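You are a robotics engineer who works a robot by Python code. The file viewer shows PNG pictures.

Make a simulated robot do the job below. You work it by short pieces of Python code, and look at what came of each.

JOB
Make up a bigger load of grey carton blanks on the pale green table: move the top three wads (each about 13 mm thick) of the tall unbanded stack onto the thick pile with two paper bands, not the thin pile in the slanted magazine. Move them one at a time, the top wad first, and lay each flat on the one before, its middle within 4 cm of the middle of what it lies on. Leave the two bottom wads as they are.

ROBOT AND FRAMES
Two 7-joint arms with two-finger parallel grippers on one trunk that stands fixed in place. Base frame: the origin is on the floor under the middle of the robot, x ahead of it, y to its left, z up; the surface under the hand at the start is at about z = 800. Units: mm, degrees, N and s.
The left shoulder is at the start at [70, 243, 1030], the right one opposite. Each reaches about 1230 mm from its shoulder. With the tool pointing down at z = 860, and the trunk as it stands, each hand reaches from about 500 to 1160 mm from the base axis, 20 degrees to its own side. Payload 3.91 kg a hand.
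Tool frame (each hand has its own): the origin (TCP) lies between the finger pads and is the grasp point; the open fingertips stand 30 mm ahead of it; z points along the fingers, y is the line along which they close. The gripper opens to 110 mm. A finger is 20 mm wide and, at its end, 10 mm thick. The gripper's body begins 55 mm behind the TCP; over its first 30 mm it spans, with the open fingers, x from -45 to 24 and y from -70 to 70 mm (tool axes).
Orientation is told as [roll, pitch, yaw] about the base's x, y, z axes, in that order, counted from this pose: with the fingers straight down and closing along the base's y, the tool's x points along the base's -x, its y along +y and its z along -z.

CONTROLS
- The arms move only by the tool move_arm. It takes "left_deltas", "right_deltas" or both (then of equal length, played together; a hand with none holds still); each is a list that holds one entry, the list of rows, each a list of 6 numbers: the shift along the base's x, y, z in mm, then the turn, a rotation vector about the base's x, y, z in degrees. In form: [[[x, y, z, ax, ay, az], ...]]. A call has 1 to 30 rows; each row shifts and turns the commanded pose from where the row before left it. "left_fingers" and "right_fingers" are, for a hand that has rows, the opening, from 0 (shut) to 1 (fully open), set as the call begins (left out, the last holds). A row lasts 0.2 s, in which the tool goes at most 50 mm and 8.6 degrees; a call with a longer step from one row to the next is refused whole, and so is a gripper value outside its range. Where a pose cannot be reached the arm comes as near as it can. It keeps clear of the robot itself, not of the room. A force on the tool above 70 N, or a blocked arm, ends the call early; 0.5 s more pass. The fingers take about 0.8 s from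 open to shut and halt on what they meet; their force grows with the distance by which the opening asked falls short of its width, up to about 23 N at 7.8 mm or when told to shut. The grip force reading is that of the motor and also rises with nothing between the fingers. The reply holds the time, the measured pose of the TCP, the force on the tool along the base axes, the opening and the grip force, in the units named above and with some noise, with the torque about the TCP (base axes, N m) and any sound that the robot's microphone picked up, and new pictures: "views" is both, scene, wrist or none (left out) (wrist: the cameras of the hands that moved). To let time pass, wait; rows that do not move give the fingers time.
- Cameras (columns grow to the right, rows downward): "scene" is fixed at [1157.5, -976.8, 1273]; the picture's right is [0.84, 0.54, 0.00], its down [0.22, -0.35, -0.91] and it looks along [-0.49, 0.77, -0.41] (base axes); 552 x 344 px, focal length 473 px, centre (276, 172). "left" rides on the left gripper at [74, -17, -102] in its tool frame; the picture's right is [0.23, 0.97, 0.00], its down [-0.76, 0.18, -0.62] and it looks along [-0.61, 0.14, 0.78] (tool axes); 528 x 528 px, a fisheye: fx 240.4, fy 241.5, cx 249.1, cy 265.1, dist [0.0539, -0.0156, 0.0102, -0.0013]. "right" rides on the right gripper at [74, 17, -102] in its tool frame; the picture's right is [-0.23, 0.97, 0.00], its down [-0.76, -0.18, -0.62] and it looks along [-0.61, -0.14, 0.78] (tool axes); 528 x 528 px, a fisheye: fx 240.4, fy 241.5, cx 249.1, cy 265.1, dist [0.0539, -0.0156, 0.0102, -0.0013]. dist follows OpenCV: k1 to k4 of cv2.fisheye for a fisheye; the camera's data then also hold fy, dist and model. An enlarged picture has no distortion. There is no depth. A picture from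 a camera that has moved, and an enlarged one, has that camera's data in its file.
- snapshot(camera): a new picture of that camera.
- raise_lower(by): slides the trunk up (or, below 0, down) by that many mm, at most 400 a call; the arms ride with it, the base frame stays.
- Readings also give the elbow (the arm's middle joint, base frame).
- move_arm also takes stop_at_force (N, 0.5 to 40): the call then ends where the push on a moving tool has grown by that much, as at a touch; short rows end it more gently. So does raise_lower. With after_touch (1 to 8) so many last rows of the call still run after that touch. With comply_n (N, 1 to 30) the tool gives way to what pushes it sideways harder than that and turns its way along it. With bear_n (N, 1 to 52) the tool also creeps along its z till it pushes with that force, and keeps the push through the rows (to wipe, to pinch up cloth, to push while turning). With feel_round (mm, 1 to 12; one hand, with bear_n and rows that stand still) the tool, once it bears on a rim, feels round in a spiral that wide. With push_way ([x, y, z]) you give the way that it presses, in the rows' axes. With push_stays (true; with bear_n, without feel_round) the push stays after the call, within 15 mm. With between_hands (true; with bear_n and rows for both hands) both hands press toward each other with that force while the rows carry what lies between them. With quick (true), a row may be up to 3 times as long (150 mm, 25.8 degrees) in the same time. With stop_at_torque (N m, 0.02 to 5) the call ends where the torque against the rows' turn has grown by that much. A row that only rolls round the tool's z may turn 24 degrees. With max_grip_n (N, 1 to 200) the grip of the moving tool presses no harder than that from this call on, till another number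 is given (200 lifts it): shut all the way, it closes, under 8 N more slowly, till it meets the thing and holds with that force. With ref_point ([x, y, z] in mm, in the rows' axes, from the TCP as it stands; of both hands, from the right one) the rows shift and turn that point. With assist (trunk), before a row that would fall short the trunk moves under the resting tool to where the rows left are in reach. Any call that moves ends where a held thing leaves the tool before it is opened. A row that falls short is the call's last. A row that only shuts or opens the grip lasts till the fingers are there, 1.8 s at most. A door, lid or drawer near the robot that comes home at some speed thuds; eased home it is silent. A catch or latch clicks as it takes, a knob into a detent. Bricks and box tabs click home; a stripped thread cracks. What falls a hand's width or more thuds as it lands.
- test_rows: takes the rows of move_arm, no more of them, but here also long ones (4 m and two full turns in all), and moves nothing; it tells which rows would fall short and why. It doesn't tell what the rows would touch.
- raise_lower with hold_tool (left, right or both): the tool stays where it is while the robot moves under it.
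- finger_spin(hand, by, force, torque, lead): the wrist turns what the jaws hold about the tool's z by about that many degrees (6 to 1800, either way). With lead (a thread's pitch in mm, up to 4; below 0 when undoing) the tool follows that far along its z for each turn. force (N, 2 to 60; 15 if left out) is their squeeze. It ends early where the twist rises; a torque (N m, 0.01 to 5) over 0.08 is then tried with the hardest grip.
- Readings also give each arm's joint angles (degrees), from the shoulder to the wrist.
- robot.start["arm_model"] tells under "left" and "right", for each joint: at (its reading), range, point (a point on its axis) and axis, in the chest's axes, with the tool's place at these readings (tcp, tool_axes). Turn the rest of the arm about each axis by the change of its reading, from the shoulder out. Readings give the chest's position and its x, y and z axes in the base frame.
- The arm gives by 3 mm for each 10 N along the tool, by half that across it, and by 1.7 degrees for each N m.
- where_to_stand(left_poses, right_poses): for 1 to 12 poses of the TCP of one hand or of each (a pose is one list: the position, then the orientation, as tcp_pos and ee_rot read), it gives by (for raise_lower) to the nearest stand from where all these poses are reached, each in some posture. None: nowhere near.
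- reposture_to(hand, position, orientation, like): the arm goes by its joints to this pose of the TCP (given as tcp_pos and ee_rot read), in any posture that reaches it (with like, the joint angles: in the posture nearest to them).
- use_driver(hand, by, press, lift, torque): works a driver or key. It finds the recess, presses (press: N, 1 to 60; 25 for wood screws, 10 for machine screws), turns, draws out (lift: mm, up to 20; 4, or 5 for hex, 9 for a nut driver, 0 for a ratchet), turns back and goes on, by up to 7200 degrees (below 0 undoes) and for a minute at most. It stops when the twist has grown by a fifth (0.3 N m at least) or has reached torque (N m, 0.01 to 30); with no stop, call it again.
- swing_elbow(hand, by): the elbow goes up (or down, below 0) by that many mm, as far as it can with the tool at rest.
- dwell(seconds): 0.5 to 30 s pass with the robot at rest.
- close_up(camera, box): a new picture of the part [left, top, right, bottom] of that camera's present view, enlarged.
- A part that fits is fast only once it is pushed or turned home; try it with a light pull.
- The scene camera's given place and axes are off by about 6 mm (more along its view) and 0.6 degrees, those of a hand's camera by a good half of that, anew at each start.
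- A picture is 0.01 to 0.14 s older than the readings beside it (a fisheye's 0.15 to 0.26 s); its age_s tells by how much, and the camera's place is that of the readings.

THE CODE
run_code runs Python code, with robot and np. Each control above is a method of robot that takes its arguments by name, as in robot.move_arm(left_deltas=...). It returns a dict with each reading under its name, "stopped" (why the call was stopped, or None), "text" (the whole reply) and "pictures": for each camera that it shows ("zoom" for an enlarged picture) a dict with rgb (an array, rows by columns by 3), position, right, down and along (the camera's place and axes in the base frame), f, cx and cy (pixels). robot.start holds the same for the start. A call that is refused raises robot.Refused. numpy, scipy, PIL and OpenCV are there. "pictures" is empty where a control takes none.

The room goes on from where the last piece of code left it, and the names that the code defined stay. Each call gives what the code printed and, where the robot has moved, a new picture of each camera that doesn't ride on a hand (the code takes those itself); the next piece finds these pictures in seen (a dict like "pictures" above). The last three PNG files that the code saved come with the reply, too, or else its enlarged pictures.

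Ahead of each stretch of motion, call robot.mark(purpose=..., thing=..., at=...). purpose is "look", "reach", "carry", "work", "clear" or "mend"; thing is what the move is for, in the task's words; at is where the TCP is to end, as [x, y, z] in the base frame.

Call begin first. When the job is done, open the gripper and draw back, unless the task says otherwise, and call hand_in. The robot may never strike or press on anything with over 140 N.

Request:
begin()

```text
The code runs in /workdir/runs/start0.
time_s: 0.0
left_tcp_pos: [802.6, -7.5, 1005.4]
left_ee_rot: [0.1, 0.2, 0.1]
left_force: [-0.6, -0.3, 0.3]
left_wrist_torque: [0.05, 0.02, 0.01]
left_opening: 110.3
left_grip_force: 0.0
left_joint angles: [91.7, 23.5, -73.6, 91.0, -88.4, 106.7, -112.0]
left_elbow: [578.9, 427.7, 1053.8]
right_tcp_pos: [628.2, -628.5, 1061.7]
right_ee_rot: [0.1, 0.0, 0.0]
right_force: [0.3, -0.4, 0.0]
right_wrist_torque: [0.02, -0.01, 0.01]
right_opening: 110.1
right_grip_force: 0.1
right_joint angles: [-6.9, 112.3, 14.0, 103.1, 112.7, -90.7, 17.4]
right_elbow: [129.9, -740.4, 1235.4]
trunk travel left (down, up): [-475.0, 465.0]
chest position: [8.7, -2.7, 1029.2]
chest axes: [[1.0, 0.0, -0.0087], [0.0, 1.0, 0.0037], [0.0087, -0.0037, 1.0]]
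at 0 s; pictures: scene
```

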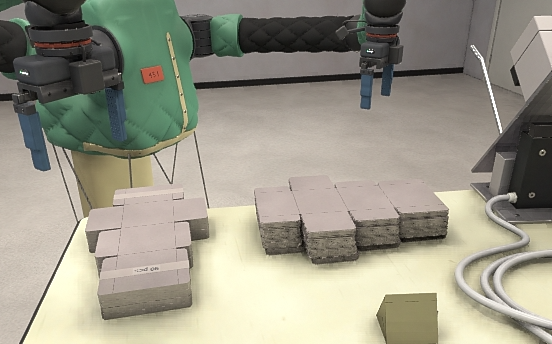

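```python
from PIL import Image
import json
print(robot.start.keys())
print(robot.start['arm_model'])
def save(p,name,scale=1):
    im=Image.fromarray(p['rgb'].astype(np.uint8))
    if scale!=1: im=im.resize((int(im.width*scale),int(im.height*scale)),Image.LANCZOS)
    im.save(name)
def info(p): return {k:(np.round(v,4).tolist() if not isinstance(v,str) else v) for k,v in p.items() if k!='rgb'}
S0=robot.snapshot('scene')['pictures']['scene']
L0=robot.snapshot('left')['pictures']['left']
R0=robot.snapshot('right')['pictures']['right']
print(info(S0),info(L0),info(R0))
save(S0,'s0.png',2);save(L0,'l0.png',2);save(R0,'r0.png',2)
```

```text
dict_keys(['stopped', 'text', 'time_s', 'left_tcp_pos', 'left_ee_rot', 'left_force', 'left_wrist_torque', 'left_opening', 'left_grip_force', 'left_joint angles', 'left_elbow', 'right_tcp_pos', 'right_ee_rot', 'right_force', 'right_wrist_torque', 'right_opening', 'right_grip_force', 'right_joint angles', 'right_elbow', 'trunk travel left (down, up)', 'chest position', 'chest axes', 'pictures', 'arm_model'])
{'left': {'at': [91.73, 23.5, -73.62, 91.03, -88.4, 106.74, -112.01], 'range': [[-66.0, 170.0], [-23.0, 147.0], [-147.0, 147.0], [2.0, 144.0], [-164.0, 164.0], [-115.0, 115.0], [-172.0, 172.0]], 'point': [[61.1, 159.6, 0.7], [61.1, 246.3, 0.4], [209.8, 311.0, 5.9], [570.5, 429.3, 29.9], [661.4, 302.0, 79.2], [781.8, 1.3, 180.8], [782.7, 1.0, 125.8]], 'axis': [[0.0, -1.0, 0.0037], [-0.0388, 0.0037, 0.9992], [-0.9164, -0.3988, -0.0341], [0.1495, -0.2621, -0.9534], [-0.3547, 0.8858, -0.2992], [0.9268, 0.3754, 0.0129], [-0.0163, 0.0059, 0.9999]], 'slides': [False, False, False, False, False, False, False], 'tcp': [784.9, 0.2, -9.2], 'tool_axes': [[-0.9999, -0.0007, -0.0163], [-0.0006, 1.0, -0.0059], [0.0163, -0.0059, -0.9999]]}, 'right':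 {'at': [-6.88, 112.27, 14.02, 103.06, 112.67, -90.67, 17.37], 'range': [[-66.0, 170.0], [-23.0, 147.0], [-147.0, 147.0], [2.0, 144.0], [-164.0, 164.0], [-115.0, 115.0], [-172.0, 172.0]], 'point': [[61.1, -152.1, 1.8], [61.1, -238.7, 2.2], [67.9, -388.6, 63.8], [120.5, -735.0, 211.9], [282.8, -720.0, 230.7], [606.6, -618.6, 239.5], [607.6, -619.0, 184.5]], 'axis': [[0.0, -1.0, 0.0037], [-0.9938, 0.0004, 0.1112], [0.0421, -0.924, 0.38], [-0.1409, 0.371, 0.9179], [0.954, 0.2986, 0.0258], [0.2984, -0.9544, 0.0116], [0.0169, -0.0069, -0.9998]], 'slides': [False, False, False, False, False, False, False], 'tcp': [609.8, -619.9, 49.5], 'tool_axes': [[-0.9999, 0.0001, -0.0169], [0.0002, 1.0, -0.0069], [0.0169, -0.0069, -0.9998]]}}
Traceback (most recent call last):
  File "code1", line 11, in <module>
    S0=robot.snapshot('scene')['pictures']['scene']
       ~~~~~~~~~~~~~~^^^^^^^^^
TypeError: Robot.__getattr__.<locals>.call() takes 0 positional arguments but 1 was given
at 0 s; pictures: none, as the robot has not moved
```

```python
S0=robot.snapshot(camera='scene')['pictures']['scene']
L0=robot.snapshot(camera='left')['pictures']['left']
R0=robot.snapshot(camera='right')['pictures']['right']
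def info(p): return {k:(np.round(v,4).tolist() if not isinstance(v,str) else v) for k,v in p.items() if k!='rgb'}
print(info(S0),info(L0),info(R0))
save(S0,'s0.png',2);save(L0,'l0.png',2);save(R0,'r0.png',2)
```

```text
{'position': [1157.5, -976.8, 1273.0], 'right': [0.8426, 0.5385, 0.0], 'down': [0.2229, -0.3488, -0.9103], 'along': [-0.4902, 0.7671, -0.4139], 'f': 472.6, 'cx': 276.0, 'cy': 172.0, 'age_s': 0.11} {'position': [728.5, -24.0, 1108.5], 'right': [-0.2271, 0.9739, 0.0038], 'down': [0.7626, 0.1753, 0.6226], 'along': [0.6056, 0.1443, -0.7826], 'f': 240.4, 'cx': 249.1, 'cy': 265.1, 'fy': 241.5, 'dist': [0.0539, -0.0156, 0.0102, -0.0013], 'model': 'fisheye', 'age_s': 0.169} {'position': [556.6, -610.8, 1163.8], 'right': [0.2281, 0.9736, 0.0012], 'down': [0.7613, -0.1791, 0.6232], 'along': [0.607, -0.1413, -0.7821], 'f': 240.4, 'cx': 249.1, 'cy': 265.1, 'fy': 241.5, 'dist': [0.0539, -0.0156, 0.0102, -0.0013], 'model': 'fisheye', 'age_s': 0.22}
at 0 s; pictures: s0.png, l0.png, r0.png
```

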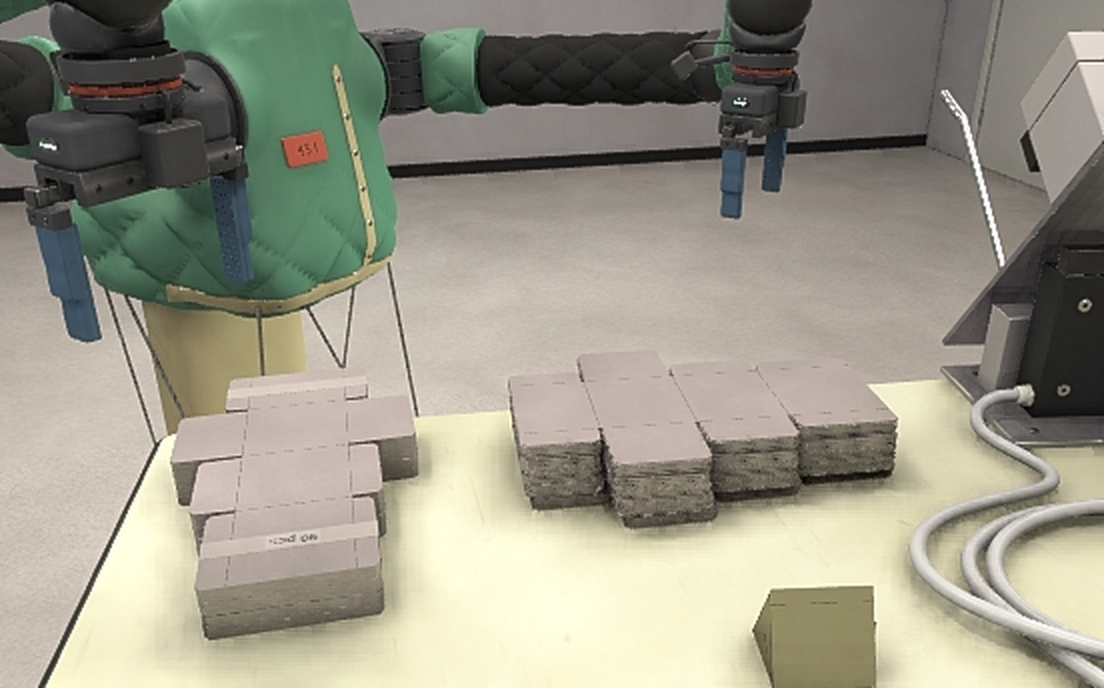

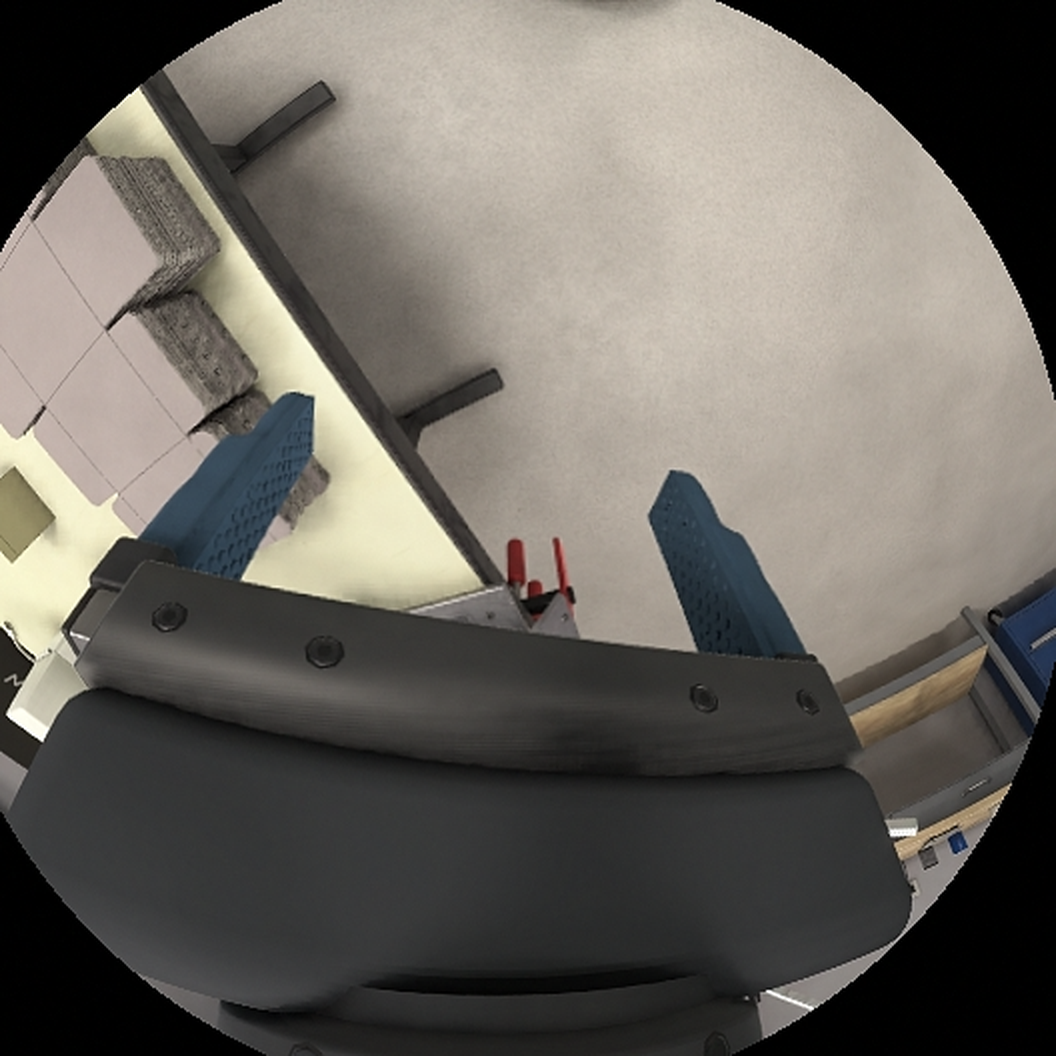

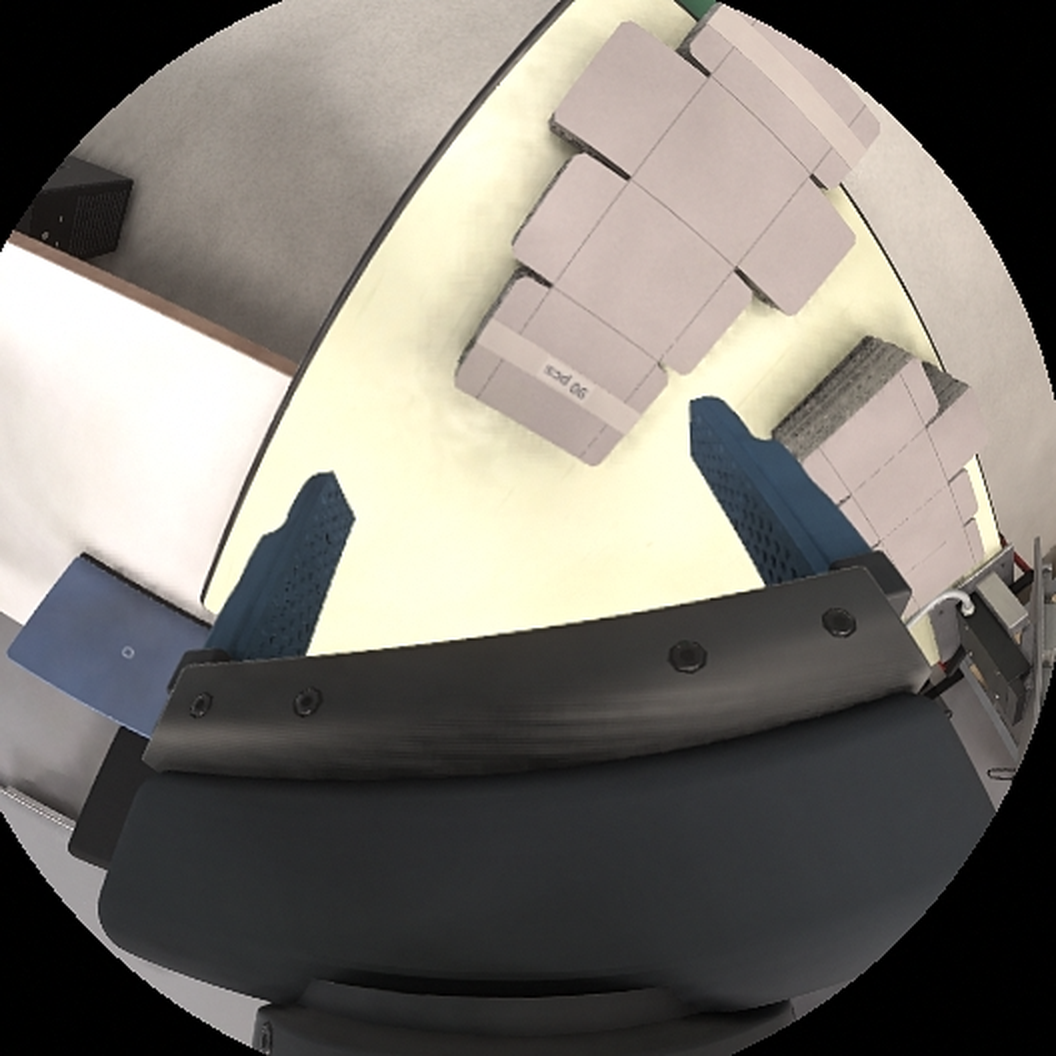

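```python
def cu(cam,box):
    r=robot.close_up(camera=cam,box=box)
    return r['pictures']['zoom']
Z1=cu('scene',[240,160,460,280]); Z2=cu('scene',[70,170,230,330]); Z3=cu('scene',[245,200,340,270])
for z in (Z1,Z2,Z3): print(z['rgb'].shape,info(z))
save(Z1,'z1.png',2);save(Z2,'z2.png',2);save(Z3,'z3.png',2)
```

```text
(344, 552, 3) {'position': [1157.5, -976.8, 1273.0], 'right': [0.8426, 0.5385, 0.0], 'down': [0.2229, -0.3488, -0.9103], 'along': [-0.4902, 0.7671, -0.4139], 'f': 1185.7, 'cx': 90.3, 'cy': 51.6, 'age_s': 0.11}
(344, 552, 3) {'position': [1157.5, -976.8, 1273.0], 'right': [0.8426, 0.5385, 0.0], 'down': [0.2229, -0.3488, -0.9103], 'along': [-0.4902, 0.7671, -0.4139], 'f': 1016.0, 'cx': 546.9, 'cy': 4.3, 'age_s': 0.11}
(344, 552, 3) {'position': [1157.5, -976.8, 1273.0], 'right': [0.8426, 0.5385, 0.0], 'down': [0.2229, -0.3488, -0.9103], 'along': [-0.4902, 0.7671, -0.4139], 'f': 2322.3, 'cx': 194.9, 'cy': -137.6, 'age_s': 0.11}
at 0 s; pictures: z1.png, z2.png, z3.png
```

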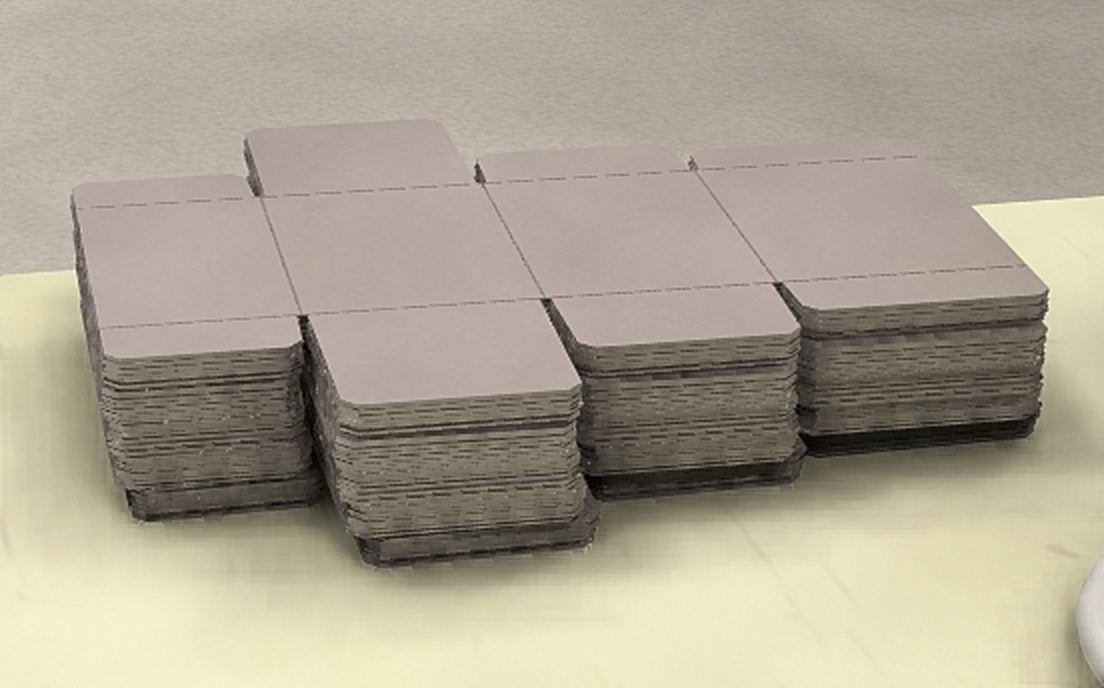

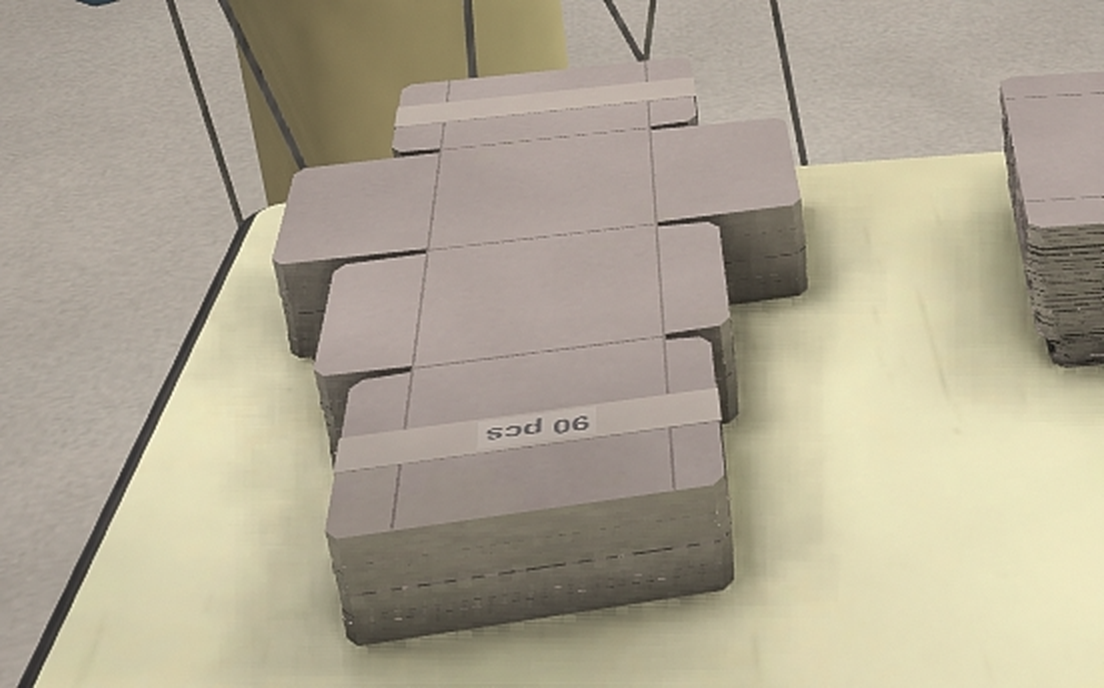

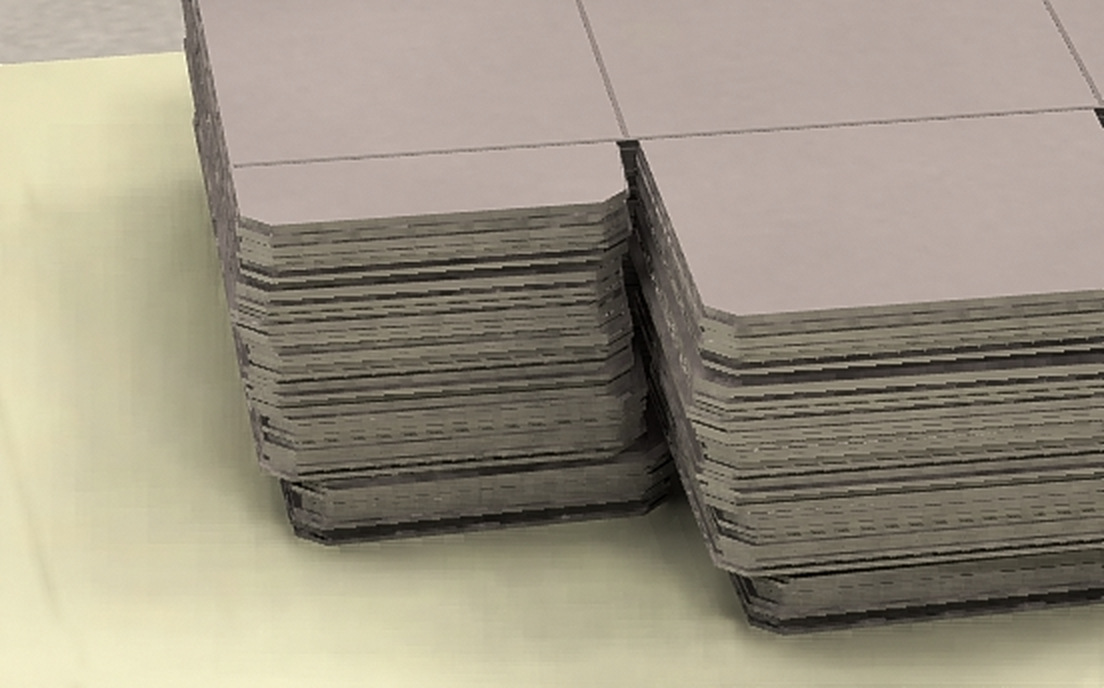

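```python
Z4=cu('right',[215,0,450,240]); Z5=cu('left',[0,50,190,290]); Z6=cu('right',[370,150,520,320])
for z in (Z4,Z5,Z6): print(z['rgb'].shape,info(z))
save(Z4,'z4.png',2);save(Z5,'z5.png',2);save(Z6,'z6.png',2)
```

```text
(528, 528, 3) {'position': [556.6, -610.8, 1163.8], 'right': [0.2281, 0.9736, 0.0012], 'down': [0.7613, -0.1791, 0.6232], 'along': [0.607, -0.1413, -0.7821], 'f': 222.9, 'cx': 49.8, 'cy': 477.8, 'age_s': 0.22}
(528, 528, 3) {'position': [728.5, -24.0, 1108.5], 'right': [-0.2271, 0.9739, 0.0038], 'down': [0.7626, 0.1753, 0.6226], 'along': [0.6056, 0.1443, -0.7826], 'f': 229.9, 'cx': 492.7, 'cy': 492.7, 'age_s': 0.169}
(528, 528, 3) {'position': [556.6, -610.8, 1163.8], 'right': [0.2281, 0.9736, 0.0012], 'down': [0.7613, -0.1791, 0.6232], 'along': [0.607, -0.1413, -0.7821], 'f': 209.4, 'cx': 78.8, 'cy': 448.8, 'age_s': 0.22}
at 0 s; pictures: z4.png, z5.png, z6.png
```

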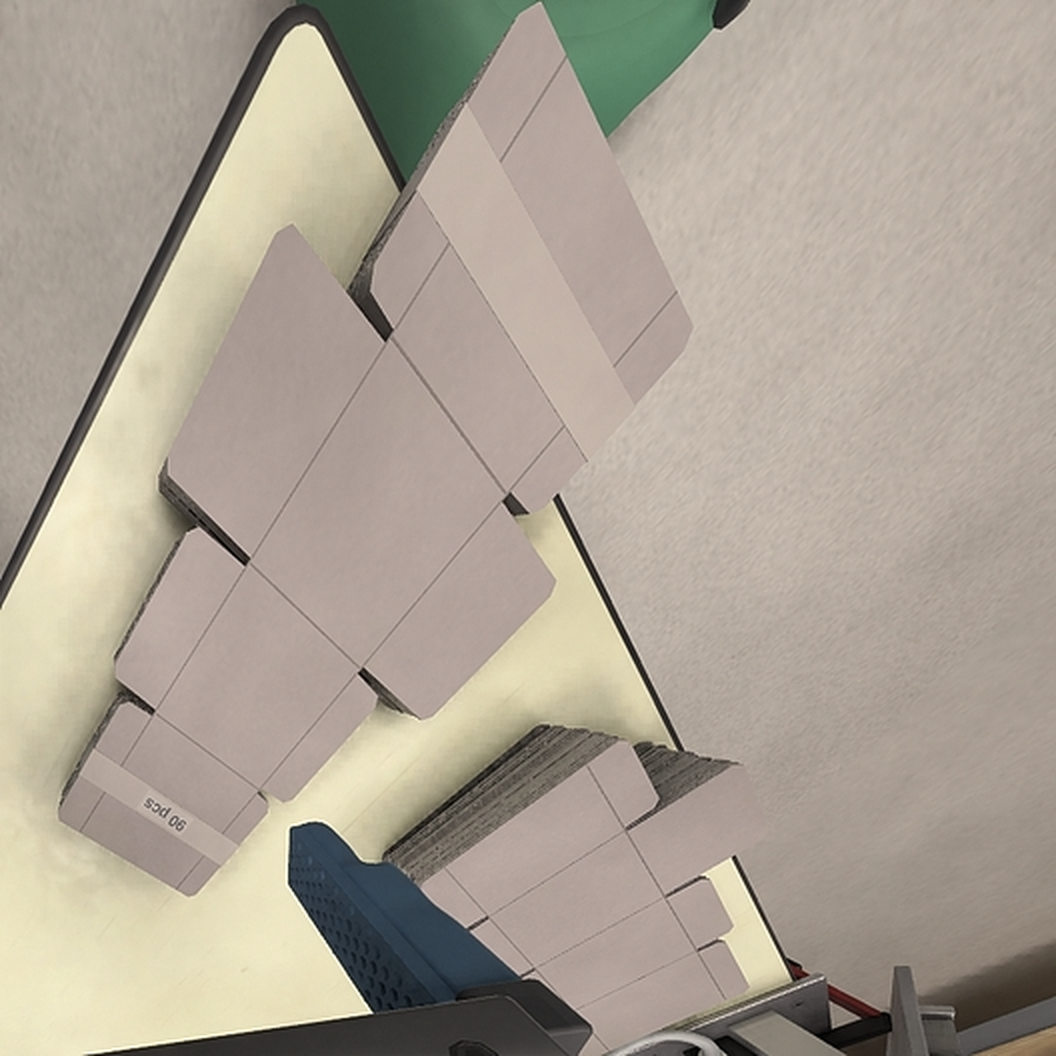

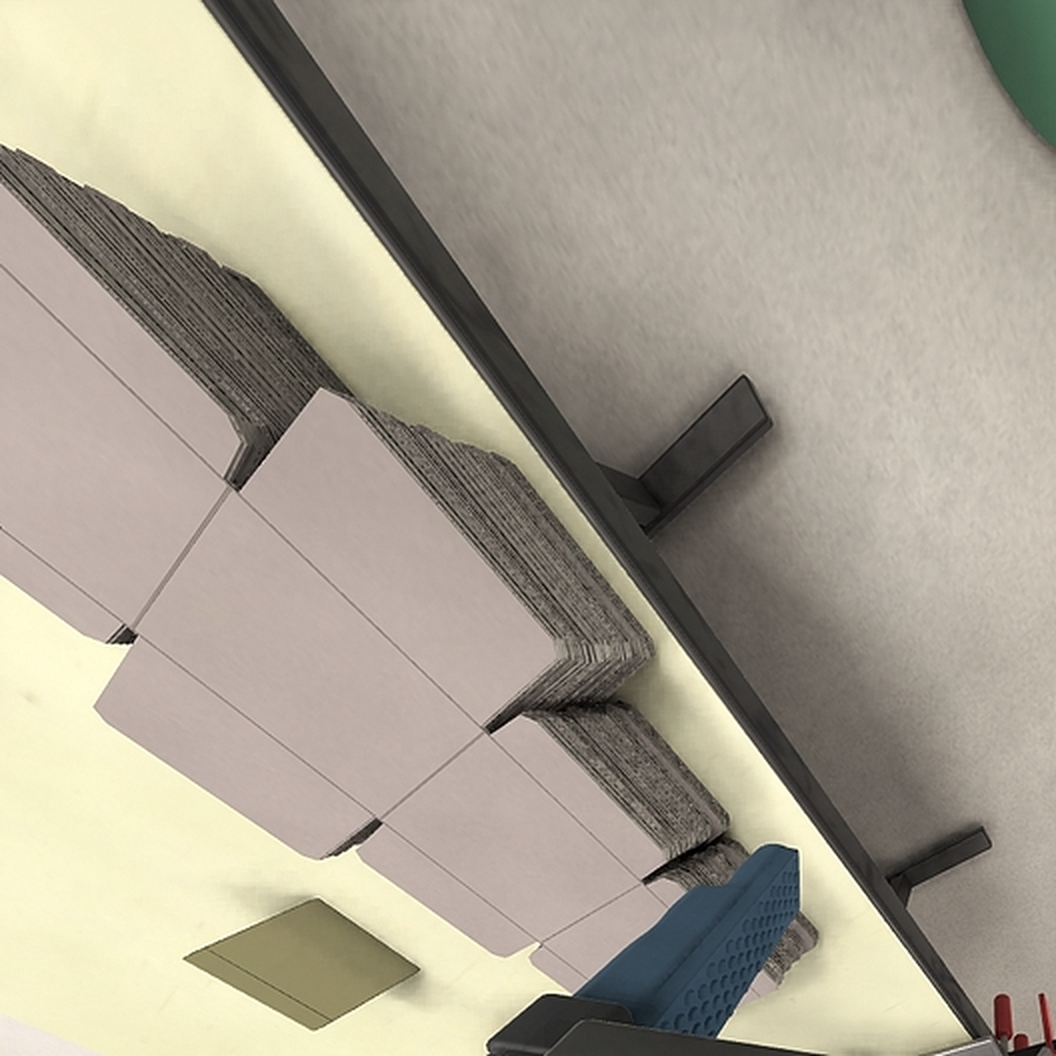

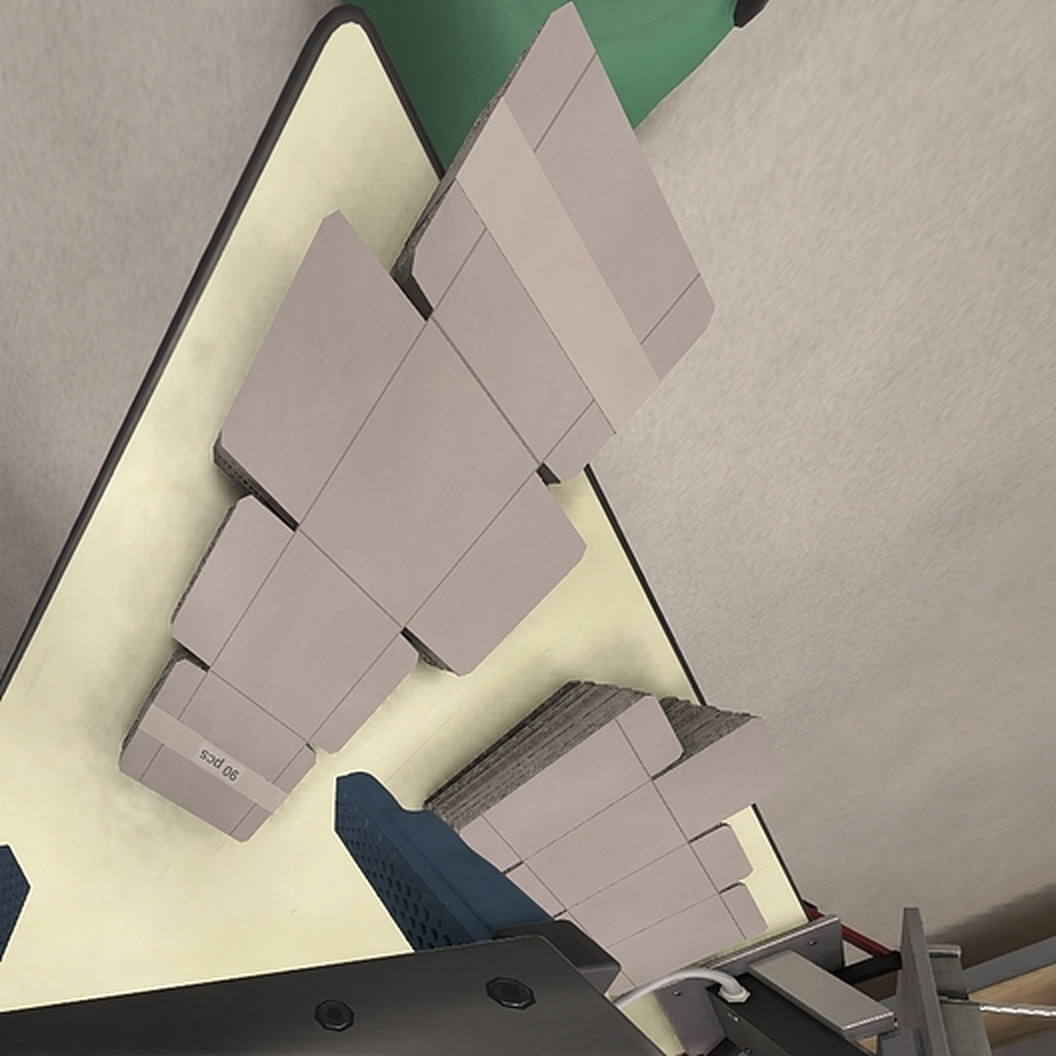

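```python
import cv2
np.set_printoptions(precision=1,suppress=True)
def ray(p,u,v,s=1):
    u=(u+0.5)/s-0.5; v=(v+0.5)/s-0.5
    if p.get('model')=='fisheye':
        K=np.array([[p['f'],0,p['cx']],[0,p['fy'],p['cy']],[0,0,1.]])
        x,y=cv2.fisheye.undistortPoints(np.array([[[u,v]]],float),K,np.array(p['dist'],float))[0,0]
    else:
        x=(u-p['cx'])/p['f'];y=(v-p['cy'])/p['f']
    d=np.array(p['right'])*x+np.array(p['down'])*y+np.array(p['along'])
    return np.array(p['position'],float),d/np.linalg.norm(d)
def tri(rs):
    A=np.zeros((3,3));b=np.zeros(3)
    for o,d in rs:
        M=np.eye(3)-np.outer(d,d);A+=M;b+=M@o
    X=np.linalg.solve(A,b)
    return X,np.array([np.linalg.norm(np.cross(X-o,d)) for o,d in rs])
def onz(p,u,v,z,s=2):
    o,d=ray(p,u,v,s);return o+d*(z-o[2])/d[2]
def proj(p,X):
    X=np.atleast_2d(X)-np.array(p['position'])
    c=np.stack([X@np.array(p['right']),X@np.array(p['down']),X@np.array(p['along'])],1)
    if p.get('model')=='fisheye':
        r=np.hypot(c[:,0],c[:,1]);th=np.arctan2(r,c[:,2]);k=p['dist']
        td=th*(1+k[0]*th**2+k[1]*th**4+k[2]*th**6+k[3]*th**8)
        return np.stack([p['f']*td*c[:,0]/r+p['cx'],p['fy']*td*c[:,1]/r+p['cy']],1)
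    return np.stack([p['f']*c[:,0]/c[:,2]+p['cx'],p['f']*c[:,1]/c[:,2]+p['cy']],1)
pts={'A1':[(Z1,262,196),(Z5,234,488),(Z4,627,828)],'B1':[(Z1,301,314),(Z5,134,631),(Z4,487,919)],
'A2':[(Z1,481,183),(Z5,487,733),(Z4,667,897)],'B2':[(Z1,545,297),(Z5,381,820),(Z4,536,973)],
'A3':[(Z1,694,169),(Z5,644,883),(Z4,698,950)],'B3':[(Z1,778,282),(Z5,541,944)],
'P1L':[(Z2,441,150),(Z4,390,340)],'P1R':[(Z2,650,128),(Z4,507,497)],'P2L':[(Z2,427,250),(Z4,248,564)],'P2R':[(Z2,658,224),(Z4,361,671)],'P3L':[(Z2,412,368),(Z4,153,712)],'P3R':[(Z2,666,337),(Z4,262,792)]}
T={}
for k,v in pts.items():
    X,e=tri([ray(p,u,w,2) for p,u,w in v]);T[k]=X;print(k,X,e)
```

```text
A1 [ 754.3 -289.2  872.7] [0.1 1.6 1.6]
B1 [ 812.2 -360.1  872.9] [0.6 2.7 2.7]
A2 [ 820.3 -235.9  873.8] [1.1 2.2 2.9]
B2 [ 878.3 -305.9  874.5] [0.7 4.  4.4]
A3 [ 884.3 -183.2  874. ] [0.9 2.5 2.8]
B3 [ 940.4 -251.1  873.2] [0.8 0.8]
P1L [ 499.6 -472.1  852.1] [1.7 1.7]
P1R [ 562.8 -409.3  853.3] [1.7 1.7]
P2L [ 559.2 -532.   851.2] [1. 1.]
P2R [ 623.1 -468.4  852.1] [1. 1.]
P3L [ 617.3 -590.6  849.9] [0. 0.]
P3R [ 682.4 -526.1  851.4] [1.3 1.3]
at 0 s; pictures: none, as the robot has not moved
```

```python
from PIL import ImageDraw
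def rect(p,z,c,ang,w=420,h=300,s=2.5,grid=True):
    # top view; u axis along ang
    a=np.radians(ang);eu=np.array([np.cos(a),np.sin(a),0]);ev=np.array([-np.sin(a),np.cos(a),0])
    U,V=np.meshgrid((np.arange(int(w*s))/s-w/2),-(np.arange(int(h*s))/s-h/2))
    X=np.array([c[0],c[1],z])+U[...,None]*eu+V[...,None]*ev
    q=proj(p,X.reshape(-1,3)).reshape(*U.shape,2).astype(np.float32)
    im=cv2.remap(p['rgb'].astype(np.uint8),q[...,0],q[...,1],cv2.INTER_CUBIC)
    im=Image.fromarray(im);d=ImageDraw.Draw(im,'RGBA')
    if grid:
        for u in range(-(w//2//20)*20,w//2+1,20):
            x=(u+w/2)*s;d.line([x,0,x,h*s],fill=(0,0,255,110 if u==0 else 35));d.text((x+1,0),str(u),fill=(255,0,0))
        for v in range(-(h//2//20)*20,h//2+1,20):
            y=(h/2-v)*s;d.line([0,y,w*s,y],fill=(0,0,255,110 if v==0 else 35));d.text((0,y),str(v),fill=(255,0,0))
    return im
cs=(T['A2']+T['B2'])/2; d=T['A3']+T['B3']-T['A1']-T['B1']; angS=np.degrees(np.arctan2(d[1],d[0]))
cp=(T['P2L']+T['P2R'])/2; d=T['P3L']+T['P3R']-T['P1L']-T['P1R']; angP=np.degrees(np.arctan2(d[1],d[0]))
print(cs,angS,cp,angP)
rect(Z1,873.5,cs,angS).save('a.png');rect(L0,873.5,cs,angS).save('b.png');rect(R0,852,cp,angP).save('c.png')
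```

```text
[ 849.3 -270.9  874.1] 39.79589613299496 [ 591.1 -500.2  851.7] -44.73562174755796
at 0 s; pictures: a.png, b.png, c.png
```

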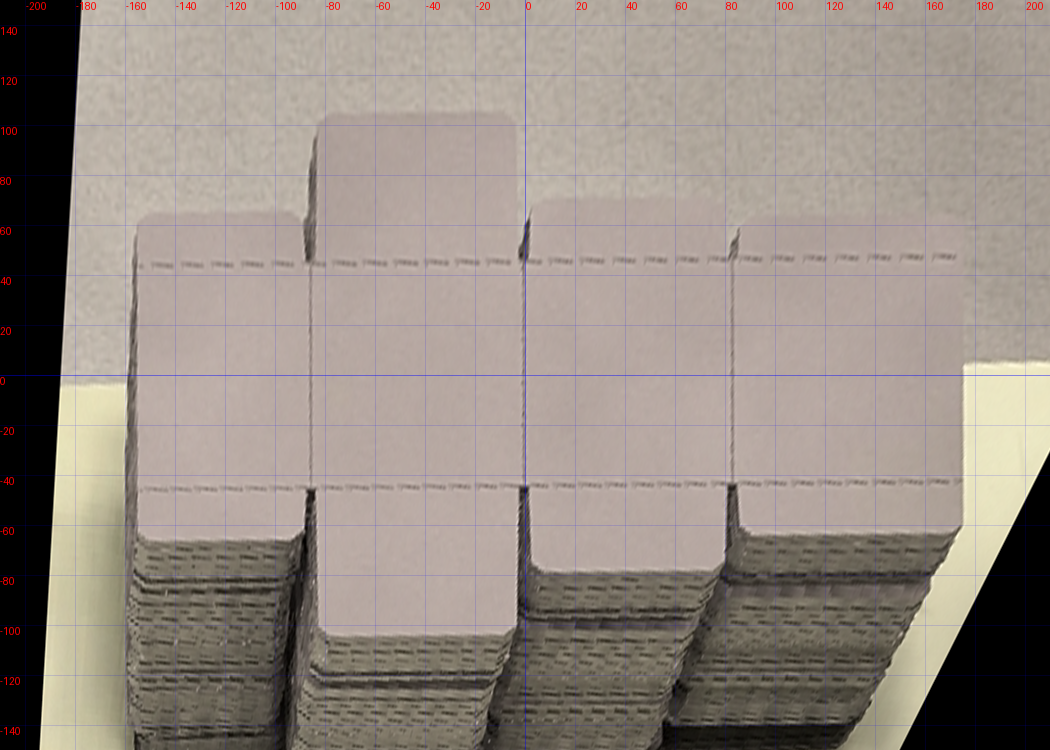

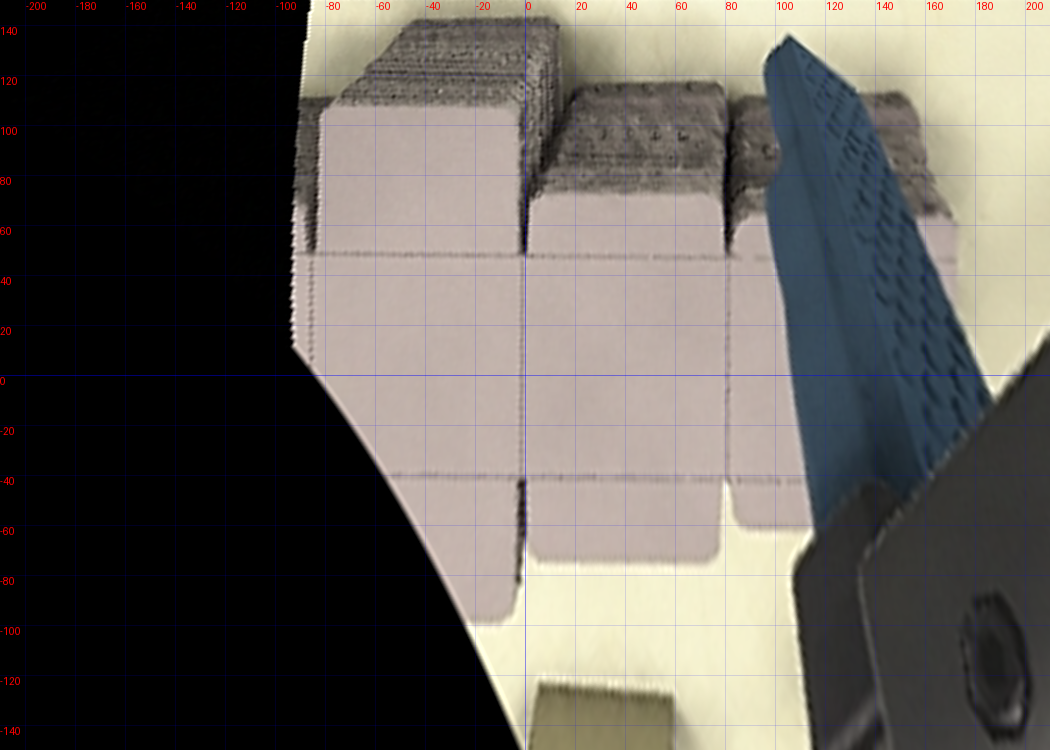

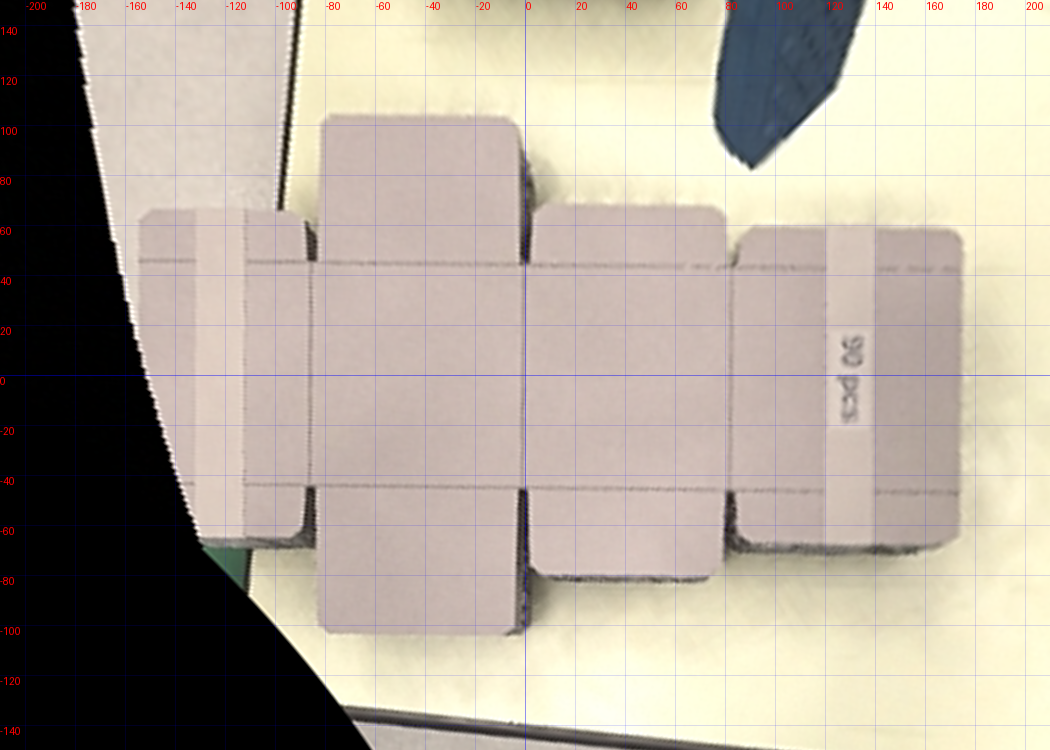

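```python
F1=cu('scene',[0,0,140,180]);F2=cu('scene',[325,10,425,120]);F3=cu('scene',[400,0,552,240])
save(F1,'a.png',2);save(F2,'b.png',2);save(F3,'c.png',2)
# table height from stack bottom / pile bottom corners
for nm,(p,u,v) in {'machine plate corner':(S0,941,367),'plate2':(S0,985,440),'olive':(S0,772,688),'edge1':(S0,420,416),'edge2':(S0,900,383)}.items():
    print(nm,onz(p,u,v,805))
print(tri([ray(Z2,262,207,2),ray(Z4,305,24,2)]))
```

```text
machine plate corner [1008.6   76.3  805. ]
plate2 [1081.5  -71.8  805. ]
olive [1023.3 -495.8  805. ]
edge1 [ 584.1 -331.9  805. ]
edge2 [979.7  10.  805. ]
(array([ 404.1, -497.6,  806.7]), array([3.8, 3.8]))
at 0 s; pictures: a.png, b.png, c.png
```

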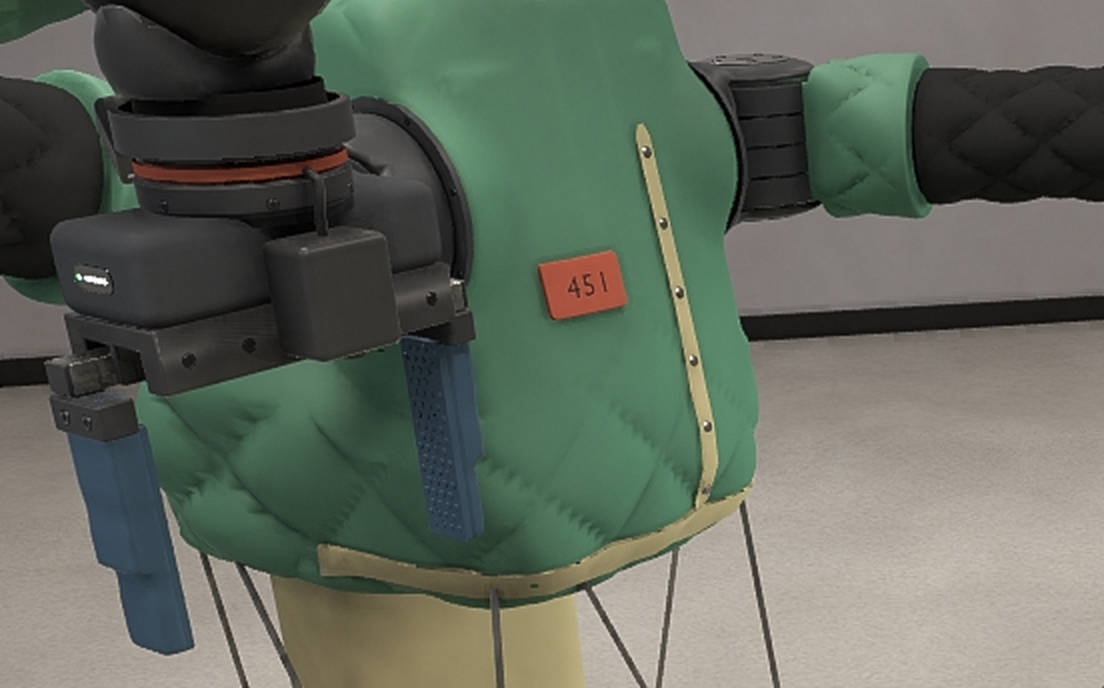

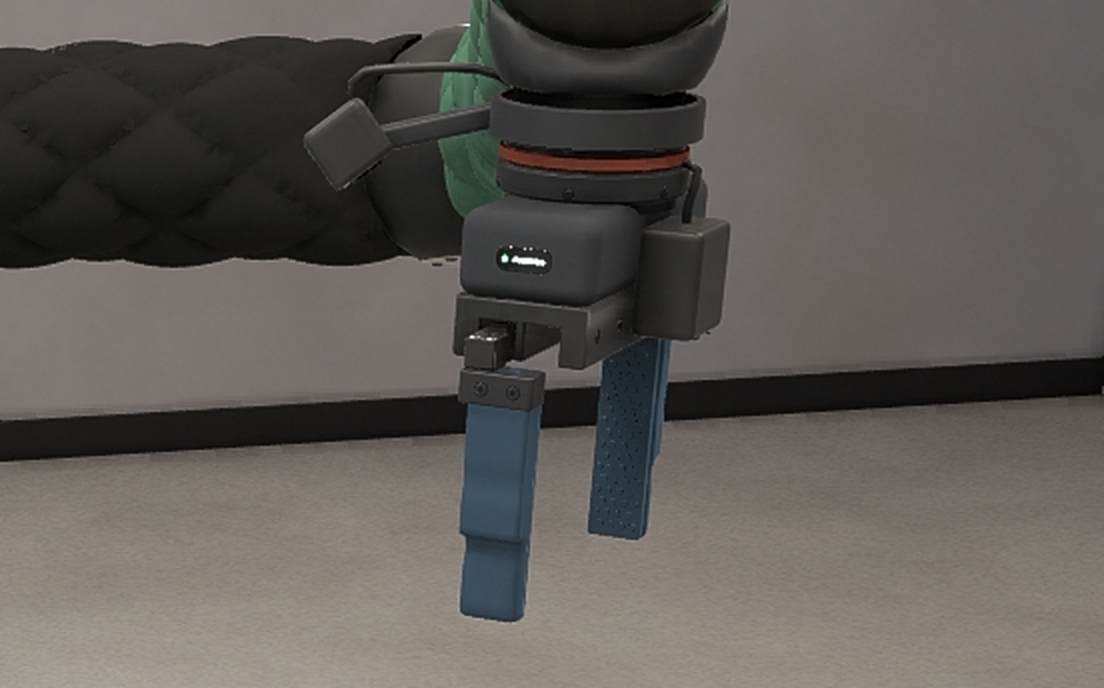

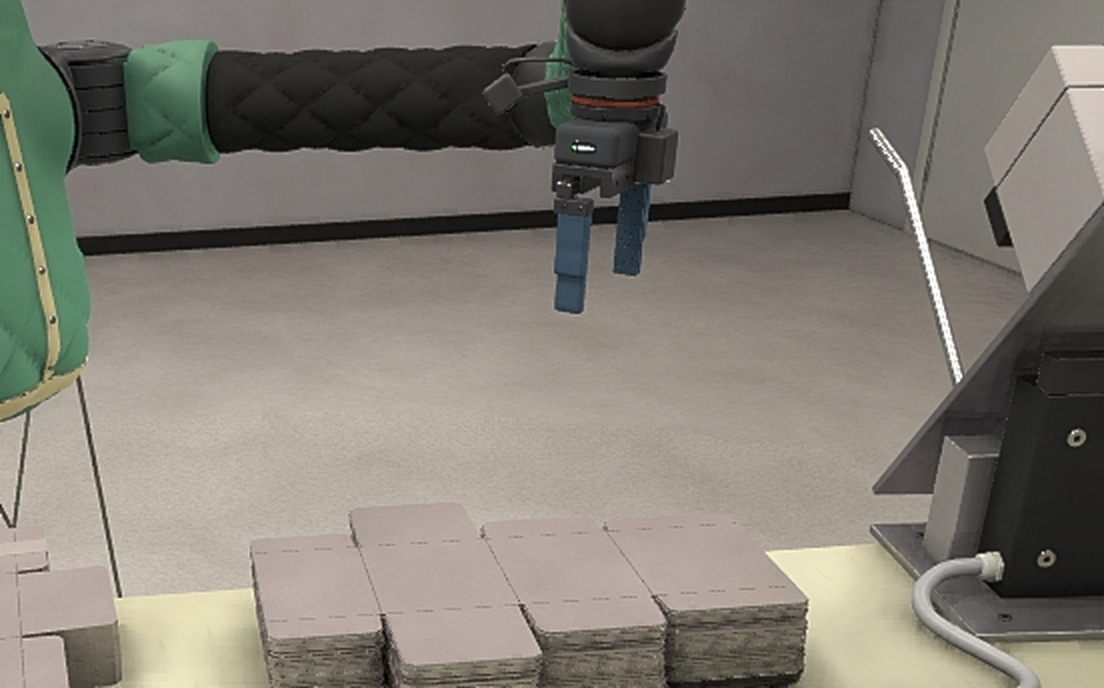

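```python
from scipy.spatial.transform import Rotation as Rot
def uv(c,ang,u,v,z):
    a=np.radians(ang);return np.array([c[0]+u*np.cos(a)-v*np.sin(a),c[1]+u*np.sin(a)+v*np.cos(a),z])
st=robot.start
pL=np.array(st['left_tcp_pos']);pR=np.array(st['right_tcp_pos'])
def plan(yl,yr):
    gL=uv(cs,angS,-43,89,893);gR=uv(cs,angS,-43,-92,893)
    L=[[*(gL+[0,0,45]-pL)/2,0,0,yl/2]]*2+[[0,0,-45,0,0,0],[0,0,30,0,0,0]]
    R=[[*(gR+[0,0,45]-pR)/2,0,0,yr/2]]*2+[[0,0,-45,0,0,0],[0,0,30,0,0,0]]
    n=10;a=gL+[0,0,30];b=gR+[0,0,30]
    for i in range(1,n+1):
        t=i/n;c=cs+(cp-cs)*t;an=angS+(angP-angS)*t
        a2=uv(c,an,-43,89,923);b2=uv(c,an,-43,-92,923)
        L.append([*(a2-a),0,0,(angP-angS)/n]);R.append([*(b2-b),0,0,(angP-angS)/n]);a,b=a2,b2
    L.append([0,0,-38,0,0,0]);R.append([0,0,-38,0,0,0])
    return [[list(map(float,r)) for r in L]],[[list(map(float,r)) for r in R]]
for yl,yr in [(angS+90,angS+90),(angS-90,angS+90),(angS-90,angS-90)]:
    L,R=plan(yl,yr)
    r=robot.test_rows(left_deltas=L,right_deltas=R);print(yl,yr,r['text'],'\n')
```

```text
129.79589613299495 129.79589613299495 every row is in reach 

-50.20410386700504 129.79589613299495 left hand would fall short: row 8, 9, 10, 11, 12, 13, 14, 15 (row 8: joint 7 at its end (1 is at the shoulder); short by 20.0 mm and 8.0 degrees; another posture of the arm reaches the last pose; with assist the robot looks for a place from which the rows are in reach) 

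-50.20410386700504 -50.20410386700504 left hand would fall short: row 8, 9, 10, 11, 12, 13, 14, 15 (row 8: joint 7 at its end (1 is at the shoulder); short by 20.0 mm and 8.0 degrees; another posture of the arm reaches the last pose; with assist the robot looks for a place from which the rows are in reach)
at 0 s; pictures: scene
```

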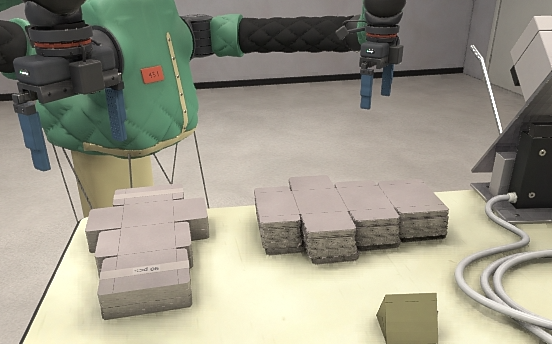

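```python
def prof(n,ramp=0.2):
    t=(np.arange(n)+0.5)/n
    v=np.minimum(1,np.minimum(t,1-t)/ramp+0.15)
    return np.concatenate([[0],np.cumsum(v)/v.sum()])
def rows_from(P):
    # P: list of [x,y,z,yaw]
    P=np.array(P,float);D=np.diff(P,axis=0)
    return [[[d[0],d[1],d[2],0.0,0.0,d[3]] for d in D.tolist()]]
def show(r):
    for h in('left','right'):
        print(h,r[h+'_tcp_pos'],r[h+'_ee_rot'],'F',r[h+'_force'],'T',r[h+'_wrist_torque'],'open',r[h+'_opening'],'grip',r[h+'_grip_force'],r[h+'_joint angles'])
    print('t',r['time_s'],'stopped',r['stopped'], [l for l in r['text'].split('\n') if 'sound' in l.lower()])
cL=np.array([*pL,0.1]);cR=np.array([*pR,0.0])
tL=np.array([*uv(cs,angS,-43,89,938),angS+90]);tR=np.array([*uv(cs,angS,-43,-92,938),angS+90])
s=prof(20)
PL=[cL+(tL-cL)*t for t in s];PR=[cR+(tR-cR)*t for t in s]
L,R=rows_from(PL),rows_from(PR)
print(np.abs(np.array(L[0])).max(0),robot.test_rows(left_deltas=L,right_deltas=R)['text'])
robot.mark(purpose='reach',thing='top wad of the tall stack (its two long flaps)',at=uv(cs,angS,-43,-92,893).tolist())
r=robot.move_arm(left_deltas=L,right_deltas=R,left_fingers=1,right_fingers=1)
cL,cR=tL,tR
print(r['text']);print(tL,tR)
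rH1=r
L1=robot.snapshot(camera='left')['pictures']['left'];R1=robot.snapshot(camera='right')['pictures']['right']
S1=cu('scene',[240,130,460,280])
save(L1,'a.png',2);save(R1,'b.png',2);save(S1,'c.png',2)
```

```text
[ 2.5 13.   3.9  0.   0.   7.6] every row is in reach
time_s: 5.3
left_tcp_pos: [757.0, -229.3, 939.3]
left_ee_rot: [0.0, -0.2, 129.7]
left_force: [-0.2, 0.2, -0.5]
left_wrist_torque: [-0.02, 0.01, 0.0]
left_opening: 110.3
left_grip_force: 0.0
left_joint angles: [97.3, 5.2, -87.3, 82.9, -83.6, 94.0, 27.8]
left_elbow: [605.7, 251.6, 1095.2]
right_tcp_pos: [873.2, -368.0, 941.2]
right_ee_rot: [0.0, -0.2, 129.8]
right_force: [-0.3, 0.3, -0.7]
right_wrist_torque: [-0.01, 0.0, 0.03]
right_opening: 110.1
right_grip_force: 0.1
right_joint angles: [-54.5, 137.8, 46.6, 86.5, 117.2, -75.3, -99.0]
right_elbow: [425.2, -584.3, 1249.1]
left joints allow a turn about the tool's z of: [190.0, -170.0]
right joints allow a turn about the tool's z of: [280.0, -70.0]
trunk travel left (down, up): [-475.0, 465.0]
chest position: [10.2, -4.9, 1027.0]
chest axes: [[0.9999, 0.0, -0.0108], [0.0, 1.0, 0.0035], [0.0108, -0.0035, 0.9999]]
[ 759.3 -230.1  938.   129.8] [ 875.2 -369.1  938.   129.8]
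at 5 s; pictures: scene, a.png, b.png, c.png
```

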